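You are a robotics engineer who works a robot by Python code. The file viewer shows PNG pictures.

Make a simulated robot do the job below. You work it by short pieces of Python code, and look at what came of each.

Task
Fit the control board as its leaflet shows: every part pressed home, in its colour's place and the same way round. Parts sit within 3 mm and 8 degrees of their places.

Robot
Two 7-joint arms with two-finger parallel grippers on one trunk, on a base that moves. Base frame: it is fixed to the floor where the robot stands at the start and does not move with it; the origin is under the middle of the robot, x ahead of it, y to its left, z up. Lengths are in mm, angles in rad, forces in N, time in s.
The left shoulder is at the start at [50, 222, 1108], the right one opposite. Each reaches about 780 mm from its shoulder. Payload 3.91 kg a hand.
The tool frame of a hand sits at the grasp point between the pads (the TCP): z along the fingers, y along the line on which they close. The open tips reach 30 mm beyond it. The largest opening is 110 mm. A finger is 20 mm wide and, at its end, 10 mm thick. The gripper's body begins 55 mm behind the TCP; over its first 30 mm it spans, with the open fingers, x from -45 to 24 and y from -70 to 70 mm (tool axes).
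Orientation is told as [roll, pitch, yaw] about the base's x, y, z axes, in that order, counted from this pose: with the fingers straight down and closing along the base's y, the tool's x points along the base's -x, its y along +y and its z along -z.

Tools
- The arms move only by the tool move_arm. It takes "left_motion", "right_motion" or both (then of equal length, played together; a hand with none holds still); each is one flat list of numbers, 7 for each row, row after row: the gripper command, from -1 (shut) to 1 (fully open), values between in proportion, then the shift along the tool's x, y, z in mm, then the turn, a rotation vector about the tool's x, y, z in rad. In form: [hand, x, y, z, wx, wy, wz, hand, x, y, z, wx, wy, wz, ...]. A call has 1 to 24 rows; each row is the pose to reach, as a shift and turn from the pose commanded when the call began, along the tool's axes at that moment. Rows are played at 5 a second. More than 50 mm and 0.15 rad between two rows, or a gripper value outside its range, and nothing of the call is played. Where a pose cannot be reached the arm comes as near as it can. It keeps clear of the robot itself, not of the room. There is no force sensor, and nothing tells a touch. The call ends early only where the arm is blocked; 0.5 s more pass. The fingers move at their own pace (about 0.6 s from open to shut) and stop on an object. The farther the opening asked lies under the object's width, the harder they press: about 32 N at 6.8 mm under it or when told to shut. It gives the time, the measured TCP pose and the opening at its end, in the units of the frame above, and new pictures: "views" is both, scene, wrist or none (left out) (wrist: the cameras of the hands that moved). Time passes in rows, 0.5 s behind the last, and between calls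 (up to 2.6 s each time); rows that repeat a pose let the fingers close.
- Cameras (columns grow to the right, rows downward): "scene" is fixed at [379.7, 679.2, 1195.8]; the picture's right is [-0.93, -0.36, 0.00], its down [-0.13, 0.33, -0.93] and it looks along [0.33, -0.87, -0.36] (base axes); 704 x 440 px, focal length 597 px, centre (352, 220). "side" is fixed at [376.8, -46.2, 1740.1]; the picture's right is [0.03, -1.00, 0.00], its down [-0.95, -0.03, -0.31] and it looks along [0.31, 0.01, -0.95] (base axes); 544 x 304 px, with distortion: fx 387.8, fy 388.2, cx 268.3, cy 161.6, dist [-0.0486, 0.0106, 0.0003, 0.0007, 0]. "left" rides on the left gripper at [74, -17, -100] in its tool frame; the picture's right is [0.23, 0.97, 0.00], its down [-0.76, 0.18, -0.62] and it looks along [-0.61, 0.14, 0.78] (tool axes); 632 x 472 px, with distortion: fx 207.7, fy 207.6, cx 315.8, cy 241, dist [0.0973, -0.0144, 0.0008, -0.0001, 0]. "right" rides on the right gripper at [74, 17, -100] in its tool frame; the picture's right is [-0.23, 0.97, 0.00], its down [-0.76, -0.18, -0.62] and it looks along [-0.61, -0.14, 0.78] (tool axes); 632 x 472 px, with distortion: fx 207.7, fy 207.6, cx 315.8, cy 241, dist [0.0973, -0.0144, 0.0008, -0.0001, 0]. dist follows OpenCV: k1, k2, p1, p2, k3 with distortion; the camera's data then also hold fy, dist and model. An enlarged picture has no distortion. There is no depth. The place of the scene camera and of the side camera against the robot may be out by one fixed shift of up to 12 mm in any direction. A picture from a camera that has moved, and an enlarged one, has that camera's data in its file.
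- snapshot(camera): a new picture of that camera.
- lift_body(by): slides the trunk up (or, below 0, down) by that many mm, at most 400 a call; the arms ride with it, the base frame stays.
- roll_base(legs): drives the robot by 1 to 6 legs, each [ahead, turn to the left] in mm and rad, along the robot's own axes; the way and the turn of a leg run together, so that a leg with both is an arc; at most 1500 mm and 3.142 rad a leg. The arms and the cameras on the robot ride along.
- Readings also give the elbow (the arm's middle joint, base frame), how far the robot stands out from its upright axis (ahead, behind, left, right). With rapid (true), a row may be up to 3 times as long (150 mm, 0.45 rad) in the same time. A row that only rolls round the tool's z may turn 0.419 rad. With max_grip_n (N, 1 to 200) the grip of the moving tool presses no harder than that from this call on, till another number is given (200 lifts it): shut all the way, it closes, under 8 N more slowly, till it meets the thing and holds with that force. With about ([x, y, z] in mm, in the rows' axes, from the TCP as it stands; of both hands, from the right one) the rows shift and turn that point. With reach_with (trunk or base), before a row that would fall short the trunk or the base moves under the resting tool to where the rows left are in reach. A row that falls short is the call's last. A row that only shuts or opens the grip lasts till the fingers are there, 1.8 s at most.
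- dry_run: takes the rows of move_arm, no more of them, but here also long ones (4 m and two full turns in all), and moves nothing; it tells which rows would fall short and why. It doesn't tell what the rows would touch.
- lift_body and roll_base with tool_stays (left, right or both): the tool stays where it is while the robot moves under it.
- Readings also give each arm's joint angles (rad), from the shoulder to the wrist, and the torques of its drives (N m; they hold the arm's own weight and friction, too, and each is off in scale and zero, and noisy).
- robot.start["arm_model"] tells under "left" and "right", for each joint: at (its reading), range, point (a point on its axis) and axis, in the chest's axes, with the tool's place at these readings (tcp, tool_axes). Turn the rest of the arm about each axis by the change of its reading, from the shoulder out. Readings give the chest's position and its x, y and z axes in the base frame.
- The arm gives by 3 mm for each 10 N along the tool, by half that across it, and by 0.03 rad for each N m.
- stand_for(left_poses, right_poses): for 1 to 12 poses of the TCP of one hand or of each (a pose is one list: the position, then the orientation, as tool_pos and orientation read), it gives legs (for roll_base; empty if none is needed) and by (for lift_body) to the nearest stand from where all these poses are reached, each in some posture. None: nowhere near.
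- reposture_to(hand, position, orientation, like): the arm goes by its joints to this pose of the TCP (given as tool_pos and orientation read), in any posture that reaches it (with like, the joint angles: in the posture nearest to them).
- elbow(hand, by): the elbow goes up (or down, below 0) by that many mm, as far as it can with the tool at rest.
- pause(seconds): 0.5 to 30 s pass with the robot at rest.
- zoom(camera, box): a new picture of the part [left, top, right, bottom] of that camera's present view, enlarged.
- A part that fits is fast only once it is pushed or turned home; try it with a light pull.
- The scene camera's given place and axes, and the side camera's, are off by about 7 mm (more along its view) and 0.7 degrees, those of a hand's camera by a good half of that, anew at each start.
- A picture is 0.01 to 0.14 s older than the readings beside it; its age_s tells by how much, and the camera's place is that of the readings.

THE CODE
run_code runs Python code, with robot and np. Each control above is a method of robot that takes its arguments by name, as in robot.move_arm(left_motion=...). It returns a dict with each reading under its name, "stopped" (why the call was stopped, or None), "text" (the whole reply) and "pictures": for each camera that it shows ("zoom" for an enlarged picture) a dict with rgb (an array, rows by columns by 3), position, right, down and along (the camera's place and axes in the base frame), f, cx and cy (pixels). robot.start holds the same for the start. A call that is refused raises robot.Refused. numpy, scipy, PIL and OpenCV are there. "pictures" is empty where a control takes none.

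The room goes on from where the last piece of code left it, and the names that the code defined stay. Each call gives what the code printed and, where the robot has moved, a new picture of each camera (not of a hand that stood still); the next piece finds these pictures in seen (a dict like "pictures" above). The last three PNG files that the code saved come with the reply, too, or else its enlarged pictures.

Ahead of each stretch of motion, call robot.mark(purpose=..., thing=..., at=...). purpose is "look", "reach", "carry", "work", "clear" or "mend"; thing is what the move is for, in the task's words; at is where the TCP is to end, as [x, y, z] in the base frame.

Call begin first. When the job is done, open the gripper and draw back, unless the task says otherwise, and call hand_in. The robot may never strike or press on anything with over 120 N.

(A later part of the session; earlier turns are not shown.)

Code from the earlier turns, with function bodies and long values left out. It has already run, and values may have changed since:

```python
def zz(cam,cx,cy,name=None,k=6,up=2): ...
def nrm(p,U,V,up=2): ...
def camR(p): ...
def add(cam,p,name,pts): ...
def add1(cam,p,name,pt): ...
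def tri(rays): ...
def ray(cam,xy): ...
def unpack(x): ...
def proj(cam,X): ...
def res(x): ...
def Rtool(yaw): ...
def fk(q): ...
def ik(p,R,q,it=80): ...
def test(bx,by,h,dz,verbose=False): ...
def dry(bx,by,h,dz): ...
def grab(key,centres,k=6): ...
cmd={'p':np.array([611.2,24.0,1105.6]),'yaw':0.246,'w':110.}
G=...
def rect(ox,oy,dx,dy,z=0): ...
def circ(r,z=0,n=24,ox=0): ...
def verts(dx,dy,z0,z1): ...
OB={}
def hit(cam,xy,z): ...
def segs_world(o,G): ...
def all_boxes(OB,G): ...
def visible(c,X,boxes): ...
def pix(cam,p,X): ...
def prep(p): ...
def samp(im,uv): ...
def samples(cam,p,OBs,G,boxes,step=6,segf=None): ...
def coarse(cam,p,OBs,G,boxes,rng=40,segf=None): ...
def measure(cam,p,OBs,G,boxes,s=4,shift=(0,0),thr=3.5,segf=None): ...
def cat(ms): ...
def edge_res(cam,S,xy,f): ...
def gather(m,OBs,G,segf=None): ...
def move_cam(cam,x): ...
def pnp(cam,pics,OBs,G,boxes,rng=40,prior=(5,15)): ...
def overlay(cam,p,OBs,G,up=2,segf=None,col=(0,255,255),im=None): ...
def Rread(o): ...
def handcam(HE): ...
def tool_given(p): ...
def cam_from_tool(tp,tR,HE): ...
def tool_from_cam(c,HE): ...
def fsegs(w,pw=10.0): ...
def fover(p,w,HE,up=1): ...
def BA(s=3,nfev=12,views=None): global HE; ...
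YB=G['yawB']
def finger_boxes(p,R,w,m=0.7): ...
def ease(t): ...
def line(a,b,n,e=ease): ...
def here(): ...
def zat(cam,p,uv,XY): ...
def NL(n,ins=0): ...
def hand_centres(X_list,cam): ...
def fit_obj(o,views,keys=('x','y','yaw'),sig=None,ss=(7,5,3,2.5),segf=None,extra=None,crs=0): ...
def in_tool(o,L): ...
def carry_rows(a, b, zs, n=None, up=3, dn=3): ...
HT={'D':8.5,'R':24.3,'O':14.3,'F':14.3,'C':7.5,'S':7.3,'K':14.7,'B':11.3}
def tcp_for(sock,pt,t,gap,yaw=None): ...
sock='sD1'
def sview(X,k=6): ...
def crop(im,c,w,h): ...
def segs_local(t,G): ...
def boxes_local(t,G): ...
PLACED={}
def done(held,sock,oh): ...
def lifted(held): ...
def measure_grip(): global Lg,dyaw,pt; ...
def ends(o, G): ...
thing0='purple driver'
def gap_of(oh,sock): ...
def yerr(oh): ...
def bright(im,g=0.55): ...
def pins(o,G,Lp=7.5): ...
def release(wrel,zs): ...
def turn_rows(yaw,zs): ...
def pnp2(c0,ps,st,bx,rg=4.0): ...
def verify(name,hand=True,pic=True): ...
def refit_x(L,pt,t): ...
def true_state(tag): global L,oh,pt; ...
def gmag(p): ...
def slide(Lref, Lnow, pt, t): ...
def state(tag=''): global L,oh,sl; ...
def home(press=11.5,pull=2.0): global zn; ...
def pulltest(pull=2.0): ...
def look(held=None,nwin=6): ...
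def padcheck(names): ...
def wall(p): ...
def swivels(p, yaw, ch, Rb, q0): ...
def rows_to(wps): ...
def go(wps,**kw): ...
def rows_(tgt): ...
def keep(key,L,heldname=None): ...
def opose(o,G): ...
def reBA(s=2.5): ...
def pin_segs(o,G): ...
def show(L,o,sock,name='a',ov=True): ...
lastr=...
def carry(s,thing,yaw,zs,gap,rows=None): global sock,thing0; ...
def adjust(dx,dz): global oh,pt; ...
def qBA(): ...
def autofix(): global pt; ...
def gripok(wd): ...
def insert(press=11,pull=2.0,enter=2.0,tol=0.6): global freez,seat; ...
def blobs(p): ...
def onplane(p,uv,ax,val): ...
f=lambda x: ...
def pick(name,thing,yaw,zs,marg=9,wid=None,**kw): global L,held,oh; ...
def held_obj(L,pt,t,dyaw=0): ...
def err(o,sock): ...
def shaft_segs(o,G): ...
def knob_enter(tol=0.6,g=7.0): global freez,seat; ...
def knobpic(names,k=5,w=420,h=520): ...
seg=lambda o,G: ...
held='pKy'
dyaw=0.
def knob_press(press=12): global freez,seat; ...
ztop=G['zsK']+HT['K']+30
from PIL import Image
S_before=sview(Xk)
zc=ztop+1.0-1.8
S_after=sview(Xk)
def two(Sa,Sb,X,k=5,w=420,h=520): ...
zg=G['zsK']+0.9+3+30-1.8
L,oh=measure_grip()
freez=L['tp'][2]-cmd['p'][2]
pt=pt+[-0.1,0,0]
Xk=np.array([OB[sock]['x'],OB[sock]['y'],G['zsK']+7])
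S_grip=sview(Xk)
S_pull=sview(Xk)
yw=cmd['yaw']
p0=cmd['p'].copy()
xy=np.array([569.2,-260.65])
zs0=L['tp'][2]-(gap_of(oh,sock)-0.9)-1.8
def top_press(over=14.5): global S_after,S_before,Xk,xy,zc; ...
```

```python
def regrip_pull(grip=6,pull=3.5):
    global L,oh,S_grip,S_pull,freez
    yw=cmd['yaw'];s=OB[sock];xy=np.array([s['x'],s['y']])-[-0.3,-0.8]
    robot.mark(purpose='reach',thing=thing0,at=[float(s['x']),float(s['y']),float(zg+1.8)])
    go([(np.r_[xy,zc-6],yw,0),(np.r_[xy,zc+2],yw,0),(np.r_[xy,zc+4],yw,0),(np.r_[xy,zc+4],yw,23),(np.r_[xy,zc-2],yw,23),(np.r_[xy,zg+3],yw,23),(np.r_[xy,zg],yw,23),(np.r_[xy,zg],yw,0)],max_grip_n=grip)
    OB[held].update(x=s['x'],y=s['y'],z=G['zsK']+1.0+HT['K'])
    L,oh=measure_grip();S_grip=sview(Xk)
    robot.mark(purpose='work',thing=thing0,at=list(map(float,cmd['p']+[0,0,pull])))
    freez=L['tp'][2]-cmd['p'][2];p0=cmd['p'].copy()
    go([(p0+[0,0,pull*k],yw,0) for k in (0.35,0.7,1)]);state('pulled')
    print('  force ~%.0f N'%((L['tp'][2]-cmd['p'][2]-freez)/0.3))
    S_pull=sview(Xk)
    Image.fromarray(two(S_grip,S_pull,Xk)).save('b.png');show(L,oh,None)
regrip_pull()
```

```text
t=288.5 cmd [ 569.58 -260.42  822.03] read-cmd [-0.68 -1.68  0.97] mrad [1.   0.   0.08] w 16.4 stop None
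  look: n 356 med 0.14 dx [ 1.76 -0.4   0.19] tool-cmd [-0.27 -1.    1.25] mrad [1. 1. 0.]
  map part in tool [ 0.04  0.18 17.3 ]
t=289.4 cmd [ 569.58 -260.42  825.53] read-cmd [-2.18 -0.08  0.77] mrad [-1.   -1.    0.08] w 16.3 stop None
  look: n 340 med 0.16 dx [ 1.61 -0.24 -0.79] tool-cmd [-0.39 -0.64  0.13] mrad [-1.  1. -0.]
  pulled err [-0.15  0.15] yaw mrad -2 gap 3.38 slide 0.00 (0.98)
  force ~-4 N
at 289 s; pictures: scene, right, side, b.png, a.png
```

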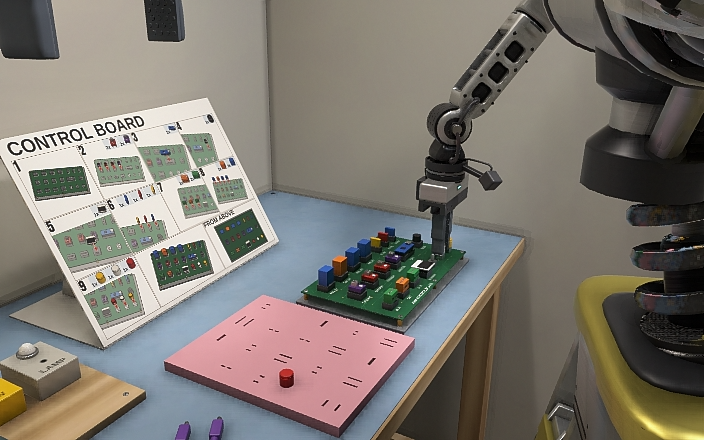

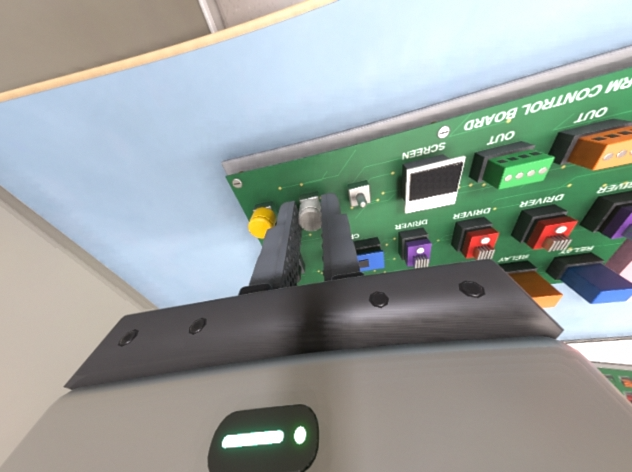

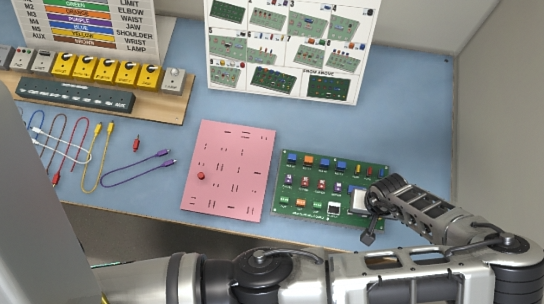

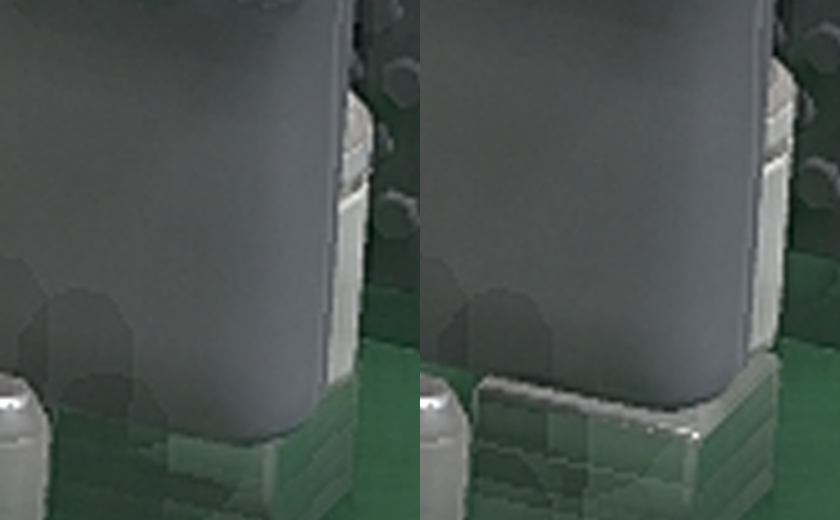

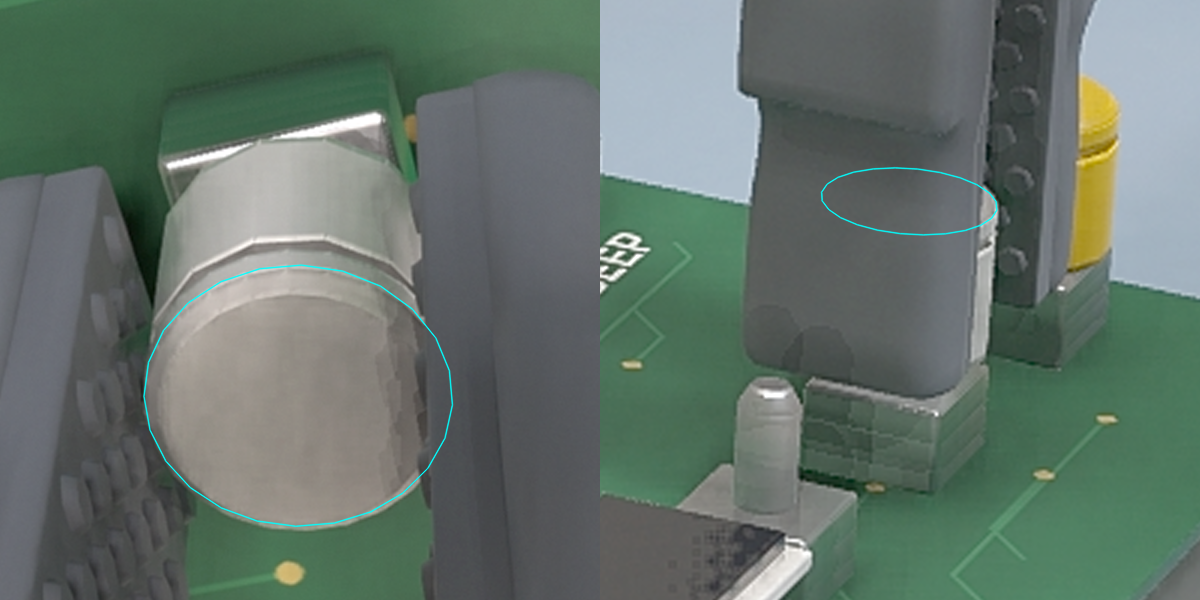

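```python
yw=cmd['yaw'];p0=cmd['p'].copy()
robot.mark(purpose='mend',thing='white knob',at=list(map(float,p0+[0,0,11])))
go([(p0+[0,0,z],yw,0) for z in (0.3,0.8,2.2,4.0)],max_grip_n=2);state('lifting');show(L,oh,None)
```

```text
t=290.5 cmd [ 569.58 -260.42  829.53] read-cmd [-0.48 -0.68 -0.33] mrad [-1.   -1.    0.08] w 16.3 stop None
  look: n 387 med 0.16 dx [0.03 1.27 0.21] tool-cmd [-0.31 -0.63  0.68] mrad [-1.  0.  0.]
  lifting err [-0.06  0.15] yaw mrad -2 gap 7.93 slide 0.00 (0.91)
at 291 s; pictures: scene, right, side, a.png
```

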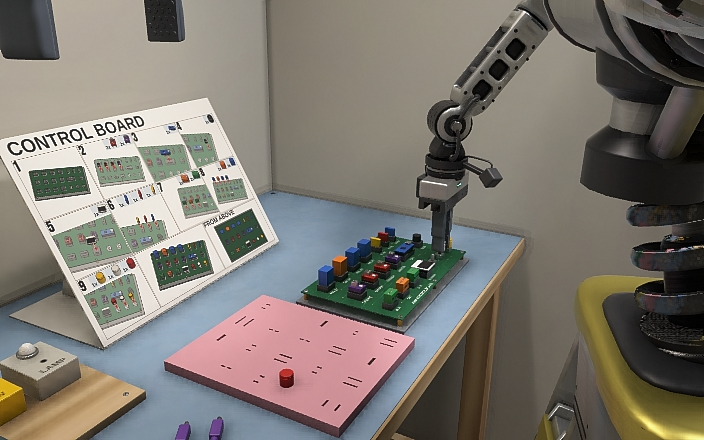

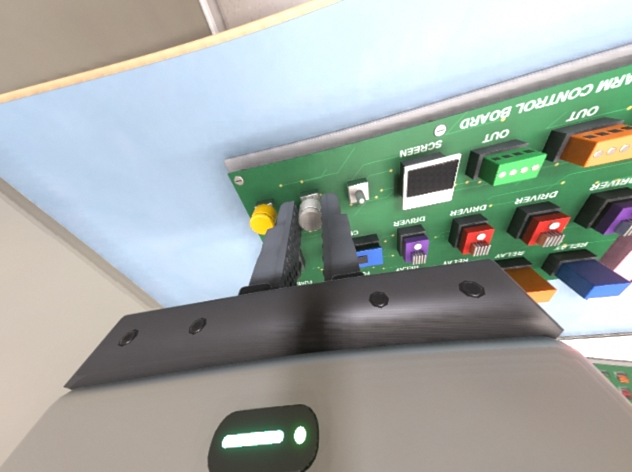

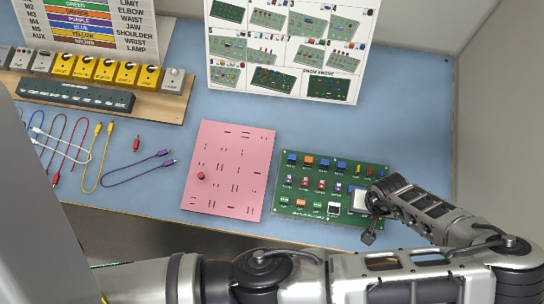

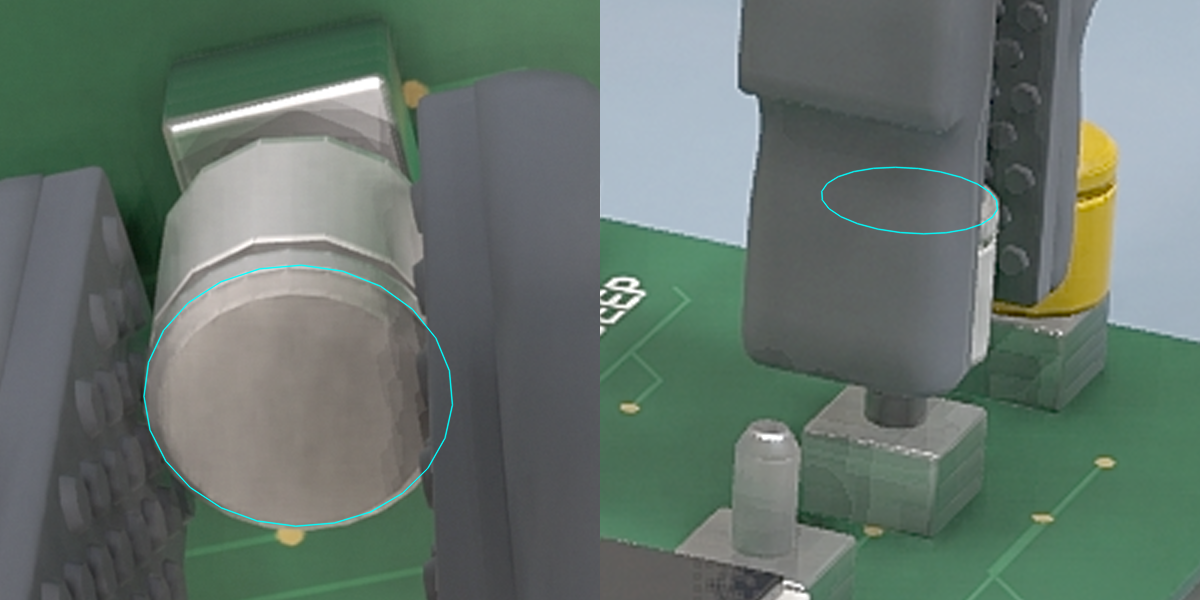

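```python
p0=cmd['p'].copy();g0=gap_of(oh,sock)
up=lambda g,o=0:p0+[0,0,g-g0+o]
go([(up(11),yw,0),(up(14.6),yw,0),(up(15),yw,0),(up(13.2,-0.6),yw,0),(up(11.3,-0.6),yw,0),(up(9,-0.6),yw,0),(up(6.5,-0.6),yw,0)],max_grip_n=6);state('entered');show(L,oh,None)
```

```text
t=292.4 cmd [ 569.58 -260.42  827.51] read-cmd [-2.18 -0.38  0.19] mrad [-2.   -2.   -1.92] w 16.3 stop None
  look: n 284 med 0.16 dx [-0.   -0.15 -0.15] tool-cmd [-0.41 -0.44  1.34] mrad [-3. -0. -1.]
  entered err [-0.14  0.27] yaw mrad -3 gap 6.56 slide 0.00 (0.90)
at 292 s; pictures: scene, side, a.png
```

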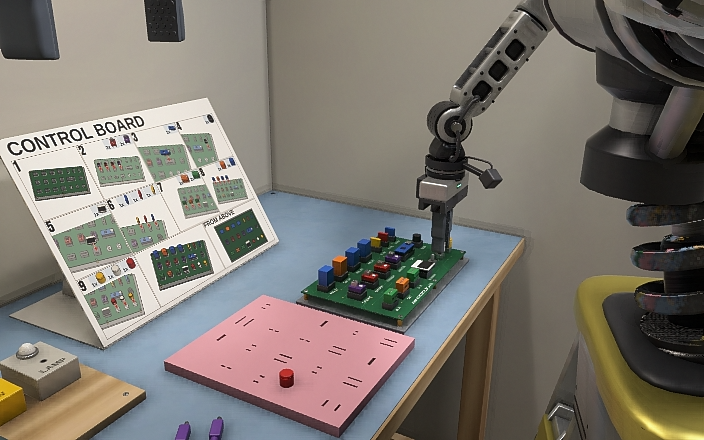

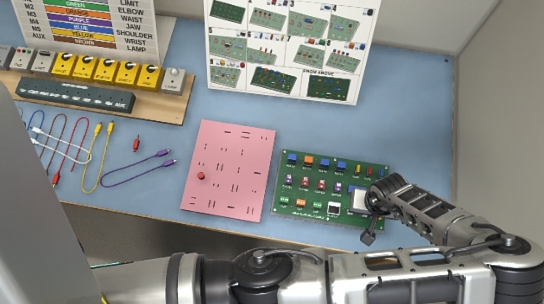

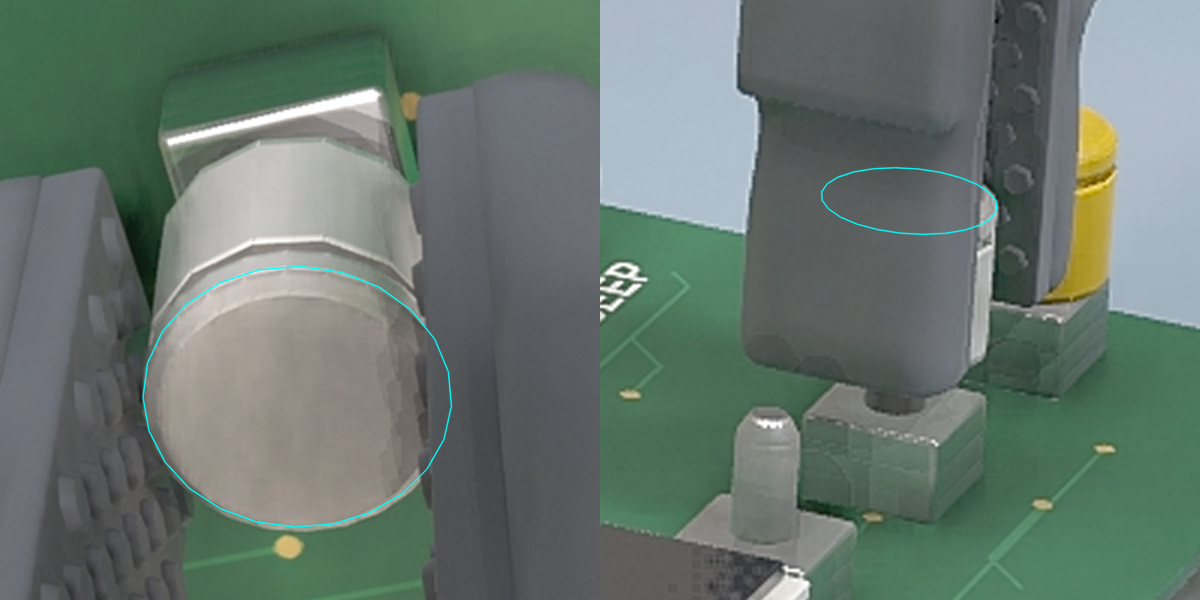

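```python
p0=cmd['p']+[0.1,-0.15,0];g0=gap_of(oh,sock);freez=L['tp'][2]-cmd['p'][2]
robot.mark(purpose='work',thing='white knob',at=list(map(float,tcp_for(sock,pt,'K',1.0,yw))))
go([(up(g),yw,0) for g in (6,5,3.5,2.0)],max_grip_n=200);state('last mm')
print('  force ~%.1f N'%((L['tp'][2]-cmd['p'][2]-freez)/0.3))
go([(up(g),yw,0) for g in (0,-3,-6,-7.2)]);state('pressed')
print('  force ~%.1f N'%((L['tp'][2]-cmd['p'][2]-freez)/0.3));show(L,oh,None)
```

```text
t=293.3 cmd [ 569.68 -260.57  822.94] read-cmd [-0.58 -0.83  0.36] mrad [6.   3.   0.08] w 15.9 stop None
  look: n 355 med 0.16 dx [ 0.89 -0.69  0.45] tool-cmd [-0.28 -0.65  2.02] mrad [ 5.  4. -0.]
  last mm err [-0.03  0.18] yaw mrad -2 gap 2.68 slide 0.00 (0.97)
  force ~2.3 N
t=294.1 cmd [ 569.68 -260.57  813.74] read-cmd [-0.88 -1.43  8.76] mrad [ 4.    0.   -1.92] w 15.9 stop None
  look: n 370 med 0.17 dx [ 0.57 -0.48  0.35] tool-cmd [-0.36 -0.9   9.45] mrad [ 3.  1. -1.]
  pressed err [-0.03 -0.15] yaw mrad -3 gap 0.96 slide 0.05 (0.97)
  force ~27.0 N
at 294 s; pictures: scene, right, side, a.png
```

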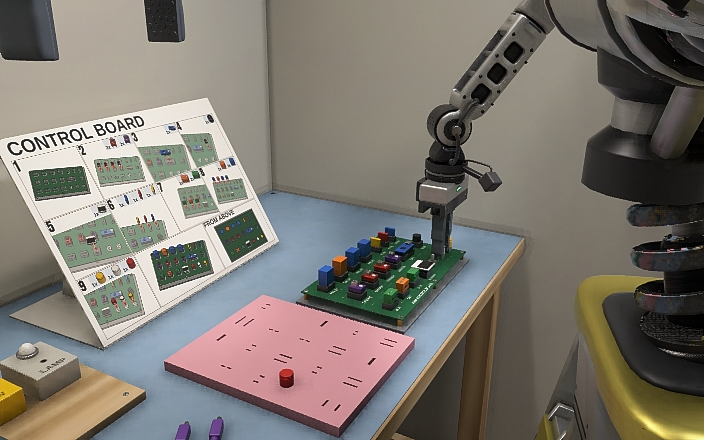

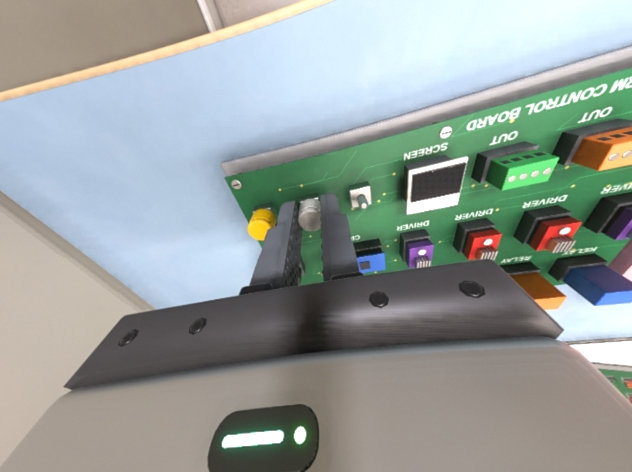

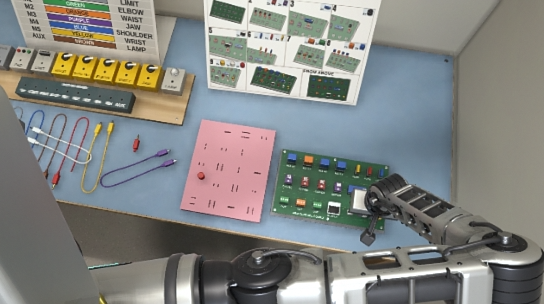

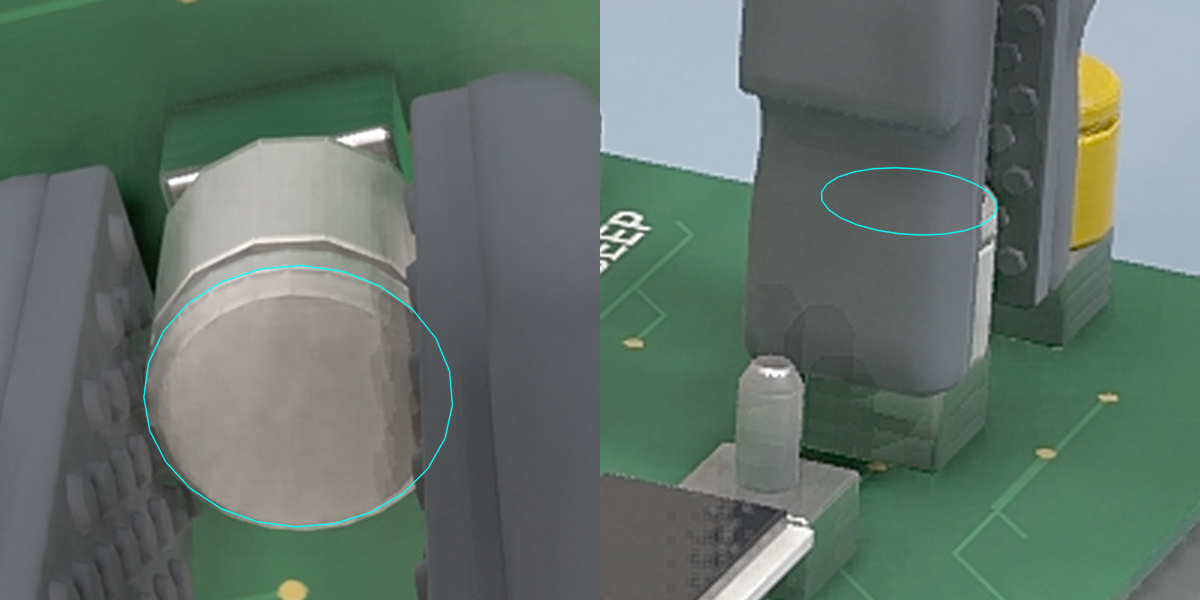

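```python
def slow_pull(pull=1.8,grip=14):
    global S_grip,S_pull
    yw=cmd['yaw'];zn=L['tp'][2]-1.0;c=cmd['p'][:2].copy();Xk=np.array([OB[sock]['x'],OB[sock]['y'],G['zsK']+7])
    go([(np.r_[c,zn+z],yw,0) for z in (-4.5,-2,-0.7,-0.2)]);state('eased');S_grip=sview(Xk);g0=gap_of(oh,sock)
    go([(np.r_[c,zn+pull*k],yw,0) for k in (0.3,0.7,1)],max_grip_n=grip);state('pulled');S_pull=sview(Xk)
    print('  force ~%.1f N'%((L['tp'][2]-cmd['p'][2]-0.7)/0.3))
    Image.fromarray(two(S_grip,S_pull,Xk)).save('b.png');show(L,oh,None)
    return gap_of(oh,sock)<g0+0.25
print(slow_pull(1.9))
```

```text
t=295.0 cmd [ 569.68 -260.57  822.  ] read-cmd [-0.88 -1.53  0.5 ] mrad [6.   2.   0.08] w 15.9 stop None
  look: n 344 med 0.14 dx [ 0.27 -0.24  0.8 ] tool-cmd [-0.34 -0.96  1.24] mrad [ 5.  2. -0.]
  eased err [-0.05 -0.15] yaw mrad -2 gap 1.00 slide 0.05 (0.97)
t=295.7 cmd [ 569.68 -260.57  824.1 ] read-cmd [-0.88 -1.53 -1.6 ] mrad [ 8.    0.   -0.92] w 16.1 stop None
  look: n 372 med 0.16 dx [ 0.33 -0.26  0.79] tool-cmd [-0.35 -0.96 -0.88] mrad [6. 2. 0.]
  pulled err [-0.05 -0.12] yaw mrad -2 gap 0.98 slide 0.05 (0.97)
  force ~-5.3 N
True
at 296 s; pictures: scene, side, b.png, a.png
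```

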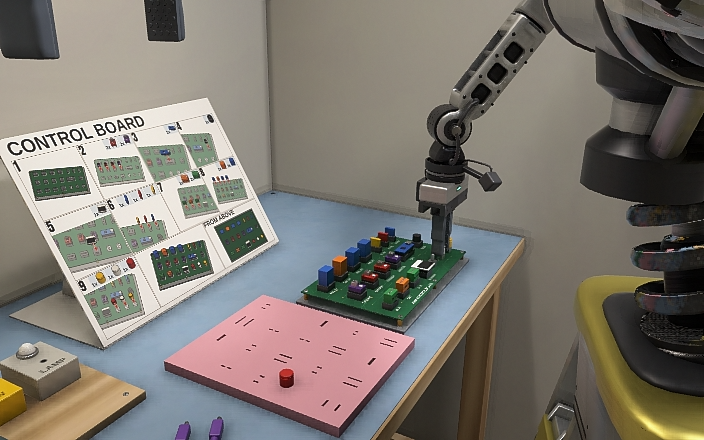

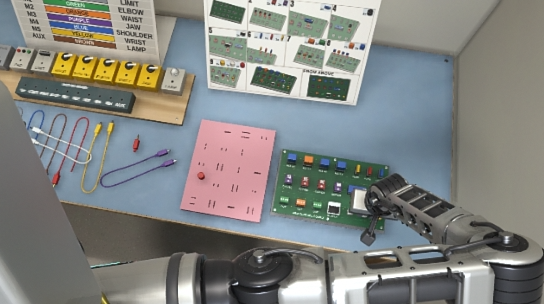

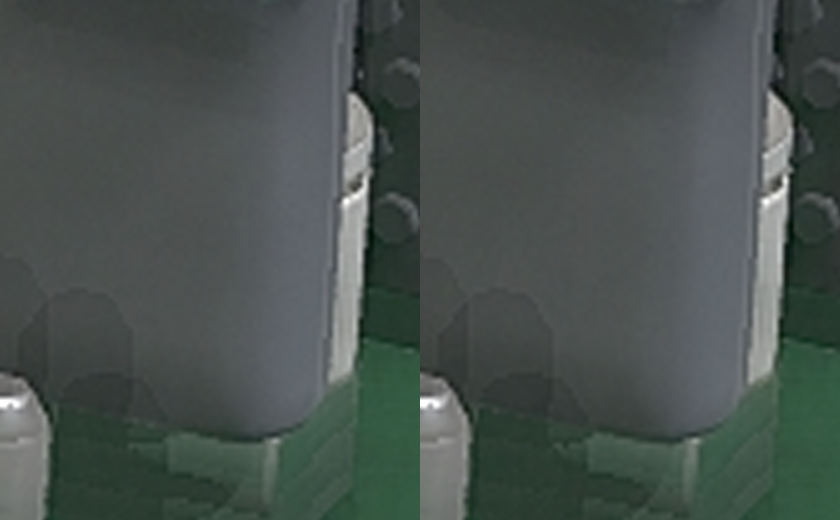

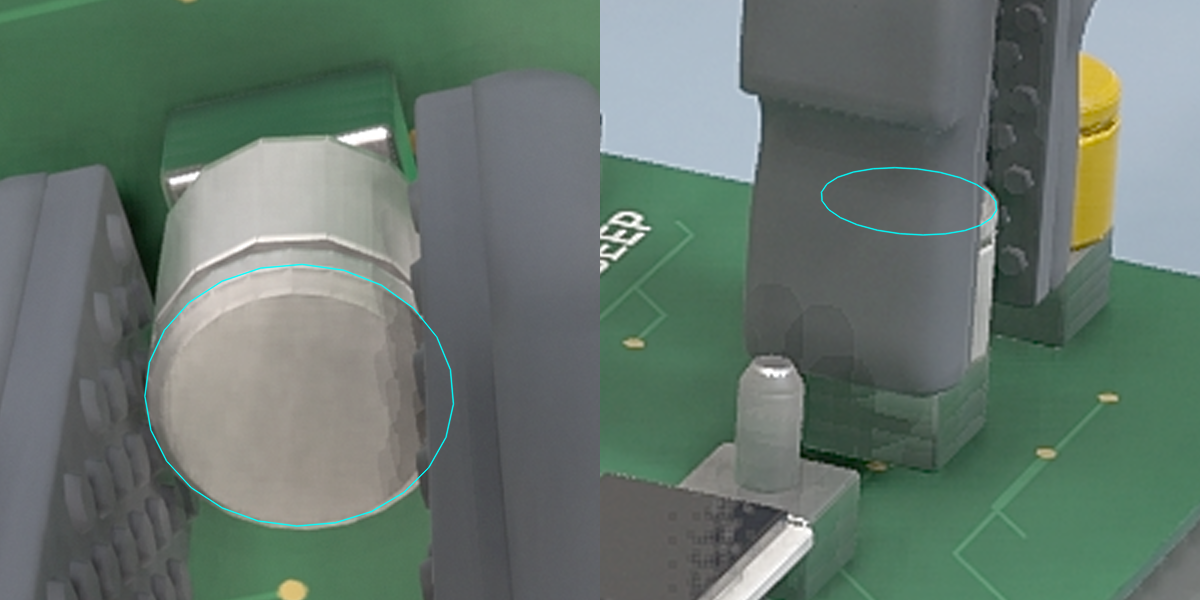

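```python
def release2(wrel,zs):
    done(held,sock,oh)
    p=cmd['p']+[0,0,-2.0];yw=cmd['yaw'];top=np.r_[p[:2],zs]
    robot.mark(purpose='clear',thing=thing0,at=list(map(float,top)))
    go([(p,yw,0),(p,yw,wrel),(p+(top-p)*0.3,yw,wrel),(top,yw,wrel)])
release2(23,852)
ims=knobpic(['sK2'])[:1];Image.fromarray(np.array(ims[0])).save('b.png')
offP=np.array([-0.4,-0.3,1.9])
pick('pKr','red knob',YB-0.002,858,marg=10,max_grip_n=6)
```

```text
t=297.2 cmd [ 569.68 -260.57  852.  ] read-cmd [-0.38 -0.23  0.8 ] mrad [ 8.    0.   -0.92] w 23.0 stop None
t=303.2 cmd [658.15 154.02 806.4 ] read-cmd [-2.05 -0.12  2.4 ] mrad [ 3.   -4.    0.08] w 16.2 stop None
  look: n 437 med 0.34 dx [-1.19 -0.59  0.75] tool-cmd [-1.77 -0.13  2.7 ] mrad [ 1. -5.  0.]
  map part in tool [-1.28 -0.01 18.81]
  refit (np.float64(0.0870940962312754), ([(14, 0.38)], array([0.09, 0.05])))
at 303 s; pictures: scene, right, side, b.png, a.png
```

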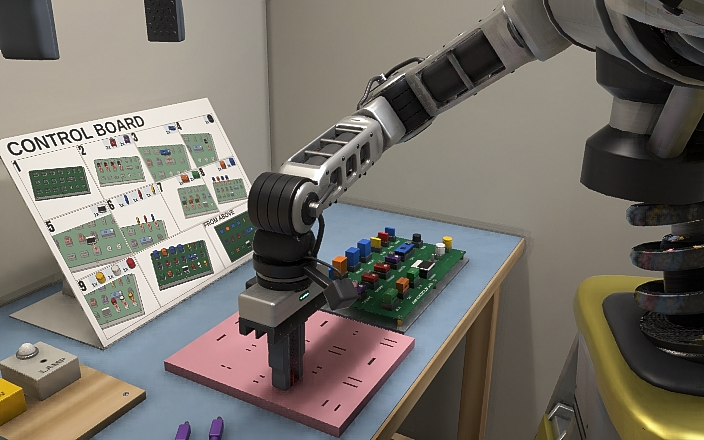

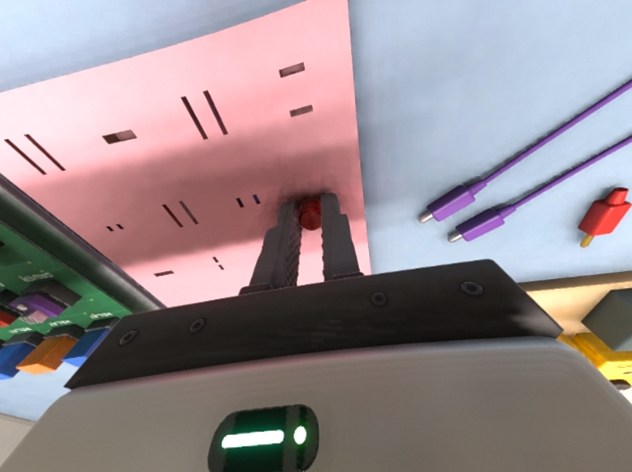

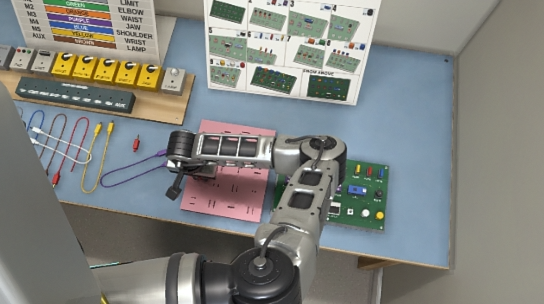

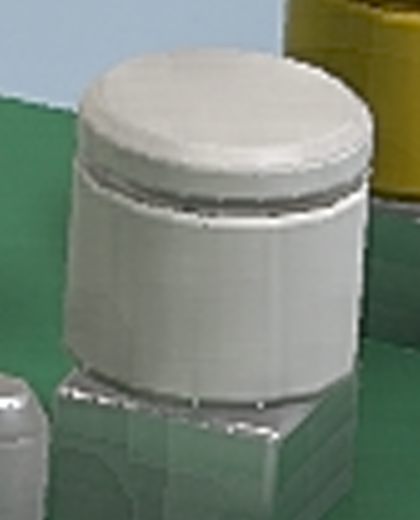

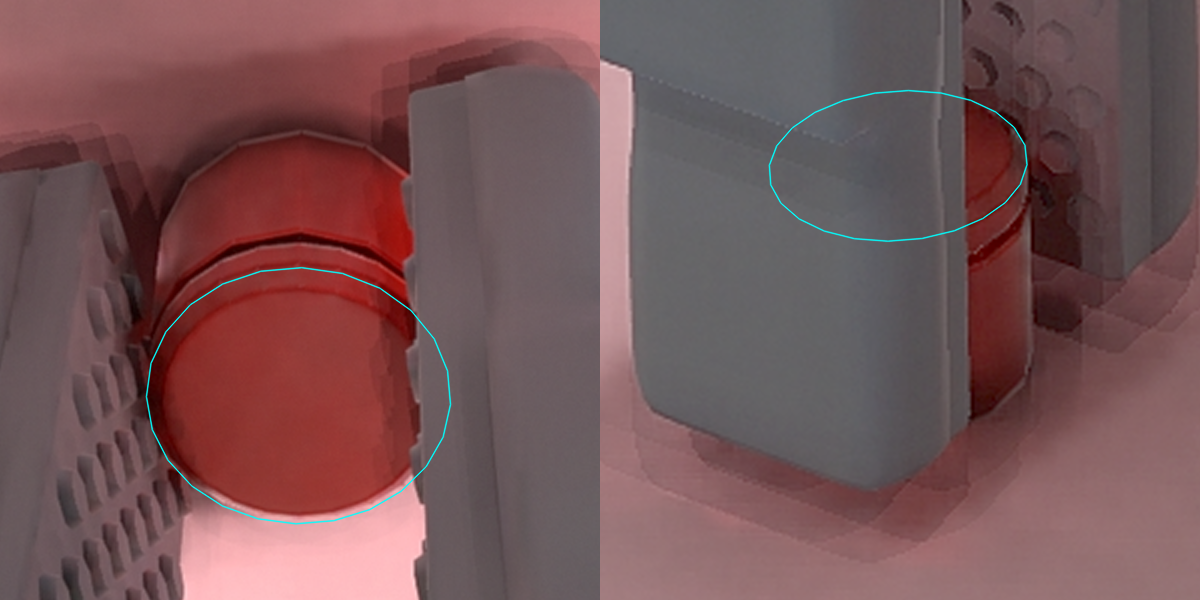

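```python
pt=pt+[0.5,0,0]
offB=np.array([-0.2,-0.5,1.3])
carry('sK1','red knob',YB-0.002,858,15.3)
print(refit_x(L,pt,'K'))
```

```text
t=308.3 cmd [ 573.59 -225.9   837.79] read-cmd [-1.79 -2.1  -0.09] mrad [2.   5.   1.08] w 16.2 stop None
  look: n 344 med 0.21 dx [ 0.46 -0.04  0.26] tool-cmd [-0.25 -1.52  1.48] mrad [1. 4. 0.]
  hover err [-0.18 -1.  ] yaw mrad -2 gap 15.48 slide 0.00 (0.90)
(np.float64(-0.11985962017394047), ([(15, 0.41)], array([-0.12,  0.09])))
at 308 s; pictures: scene, right, side, a.png
```

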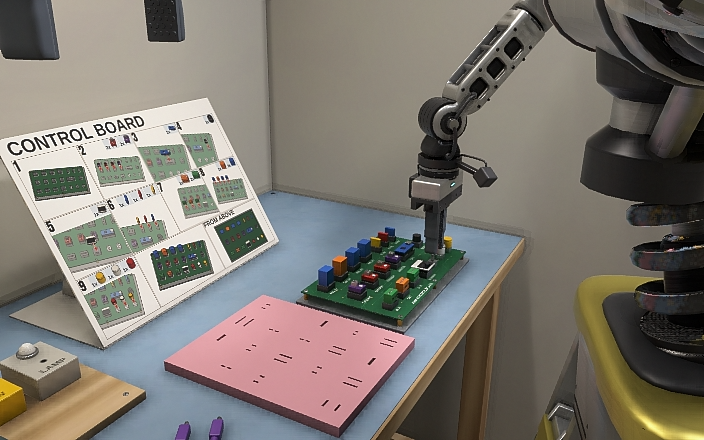

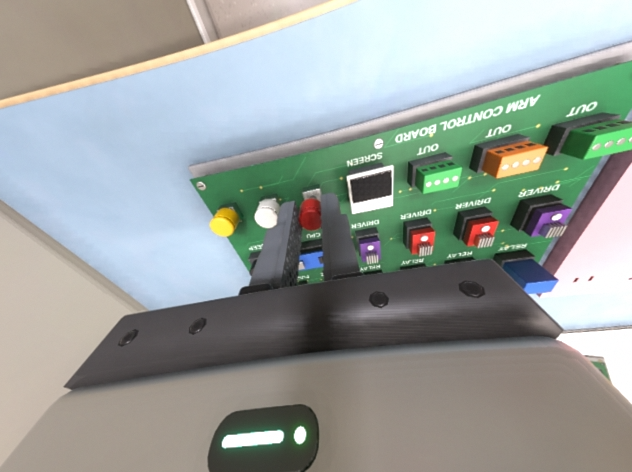

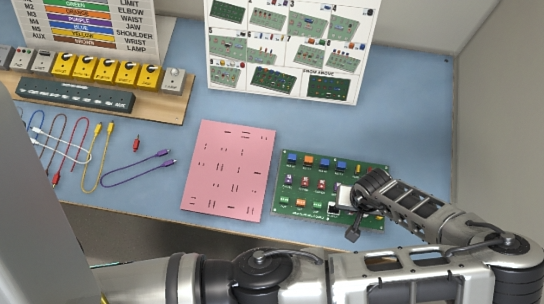

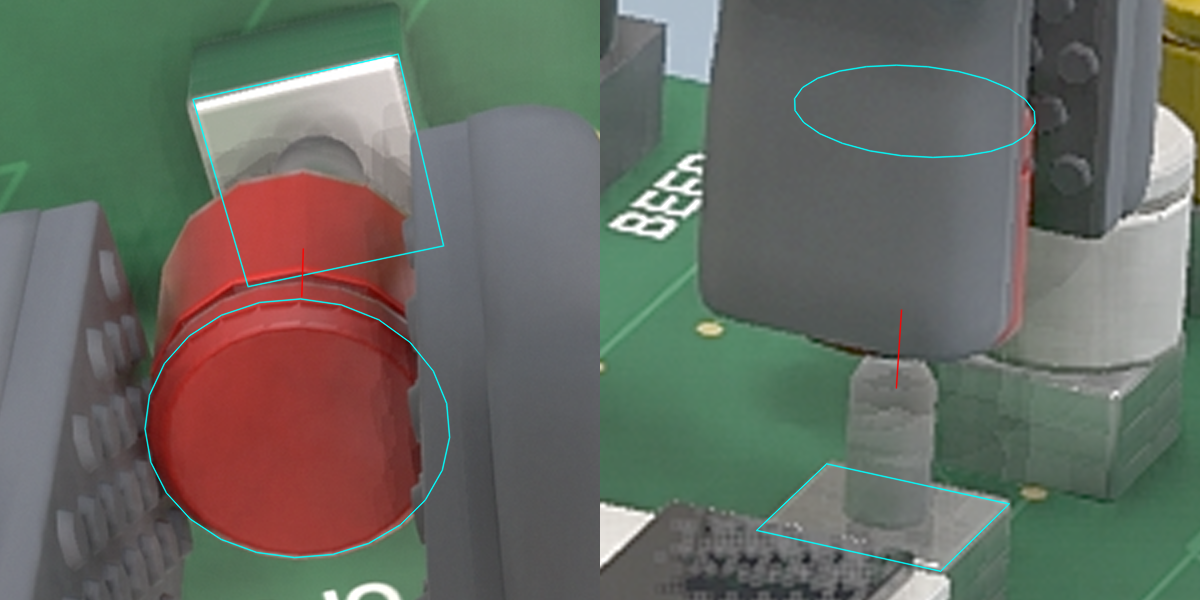

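```python
u=np.array([-np.sin(YB),np.cos(YB)]);v=np.array([np.cos(YB),np.sin(YB)]);s=np.array([OB['sK1']['x'],OB['sK1']['y']])
for n,o in PLACED.items():
    d=np.array([o['x'],o['y']])-s
    if np.linalg.norm(d)<80: print(n,o['t'],'along x %.1f y %.1f'%(d@v,d@u),'z',o['z'],{k:round(float(G[k]),1) for k in G if k.startswith(o['t'])})
```

```text
pDp2 D along x 56.0 y 37.6 z 799.5445816230656 {'Dx': 21.3, 'Dy': 16.3}
pCPU C along x 55.9 y -10.5 z 798.553769794123 {'Cx': 18.6, 'Cy': 43.9}
pSC S along x -1.0 y 41.6 z 799.8084642556344 {'Sx': 30.0, 'Sy': 30.1}
pKy K along x -0.1 y -70.3 z 805.7563477761457 {'Kr': 8.4}
pKw K along x -0.0 y -35.3 z 805.9661647626581 {'Kr': 8.4}
at 308 s; pictures: none, as the robot has not moved
```

```python
pt=pt+[-0.1,0,0];oh=held_obj(L,pt-[0,0,sl],'K',dyaw)
ok=knob_enter(g=6.5)
print(ok)
if ok and abs(sl)<0.4 and gap_of(oh,sock)<8:
    e=err(oh,sock);p0=cmd['p']-np.r_[np.clip(e*0.6,-0.3,0.3),0];g0=gap_of(oh,sock);freez=L['tp'][2]-cmd['p'][2];yw=cmd['yaw']
    robot.mark(purpose='work',thing='red knob',at=list(map(float,tcp_for(sock,pt,'K',1.0,yw))))
    go([(up(g),yw,0) for g in (g0-0.5,g0-1.5,3.3,1.3,-1,-3.8,-6.2,-7.2)],max_grip_n=200);state('pressed')
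    print('  force ~%.1f N'%((L['tp'][2]-cmd['p'][2]-1.3)/0.3))
show(L,oh,None)
```

```text
t=308.7 cmd [ 573.58 -224.89  836.31] read-cmd [-0.88 -0.91 -0.01] mrad [0.   5.   1.08] w 16.2 stop None
  look: n 354 med 0.13 dx [ 0.03 -0.51  0.16] tool-cmd [-0.41 -0.82  1.43] mrad [ 1.  4. -0.]
  lined up err [-0.27  0.7 ] yaw mrad -2 gap 13.95 slide 0.00 (0.90)
t=309.9 cmd [ 573.75 -225.59  828.87] read-cmd [-0.15 -1.01 -0.27] mrad [2.   5.   1.08] w 16.2 stop None
  look: n 325 med 0.16 dx [ 1.3  -1.11  0.81] tool-cmd [-0.14 -0.99  1.53] mrad [1. 4. 1.]
  entered err [ 0.17 -0.16] yaw mrad -1 gap 6.60 slide 0.00 (0.90)
True
t=311.6 cmd [ 573.65 -225.49  815.06] read-cmd [-0.35 -1.71  8.74] mrad [-5.   -2.    0.08] w 15.7 stop None
  look: n 418 med 0.15 dx [ 0.84 -0.62  0.16] tool-cmd [-0.42 -1.02 10.22] mrad [-3.  2.  0.]
  pressed err [-0.14 -0.21] yaw mrad -2 gap 1.54 slide 0.05 (0.89)
  force ~29.7 N
at 312 s; pictures: scene, right, side, a.png
```

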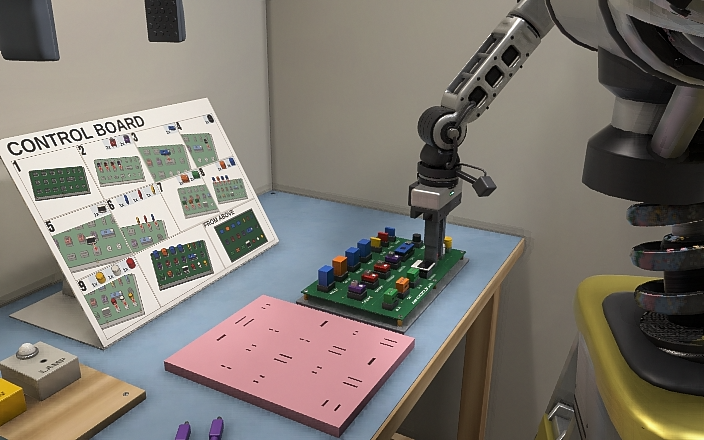

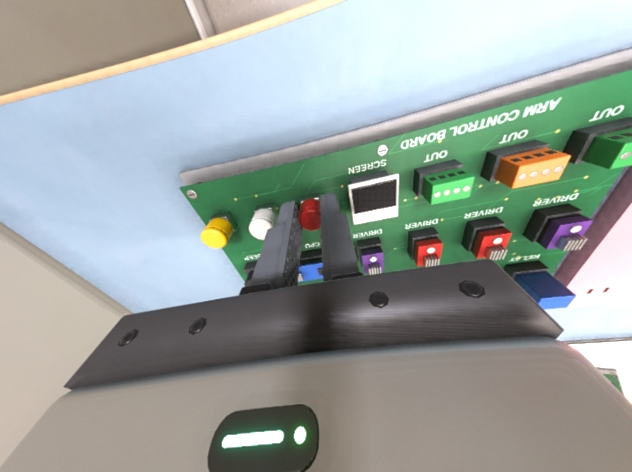

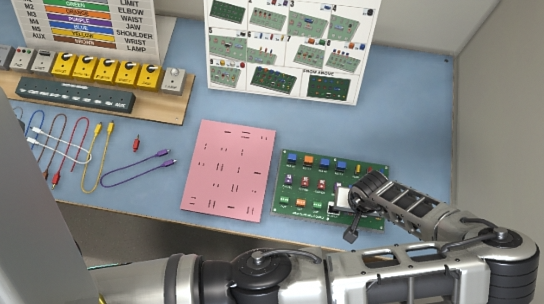

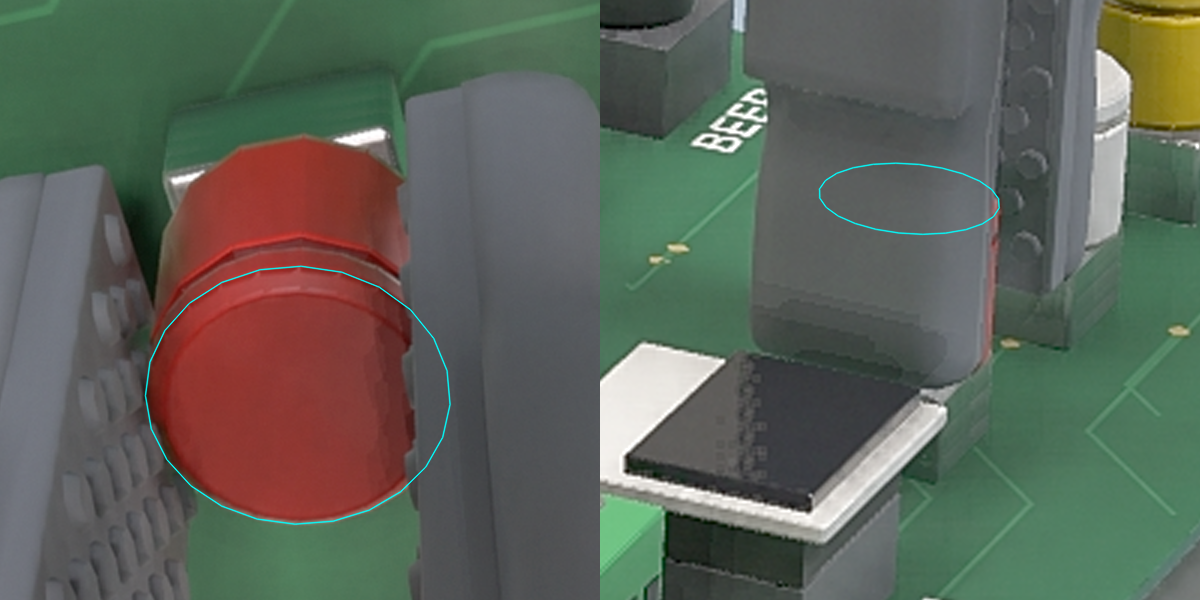

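```python
print(slow_pull(1.8))
```

```text
t=312.6 cmd [ 573.65 -225.49  824.09] read-cmd [-0.35 -1.91 -0.29] mrad [-1.    2.   -0.92] w 15.7 stop None
  look: n 418 med 0.13 dx [0.53 0.66 1.58] tool-cmd [-0.38 -1.13  1.2 ] mrad [-0.  3.  1.]
  eased err [-0.13 -0.24] yaw mrad -1 gap 1.54 slide 0.05 (0.89)
t=313.3 cmd [ 573.65 -225.49  826.09] read-cmd [-0.35 -1.91 -2.29] mrad [-1.    2.    1.08] w 15.9 stop None
  look: n 415 med 0.13 dx [0.57 0.6  1.56] tool-cmd [-0.41 -1.14 -0.81] mrad [-0.  3.  2.]
  pulled err [-0.14 -0.24] yaw mrad -0 gap 1.53 slide 0.05 (0.89)
  force ~-5.0 N
True
at 313 s; pictures: scene, side, b.png, a.png
```

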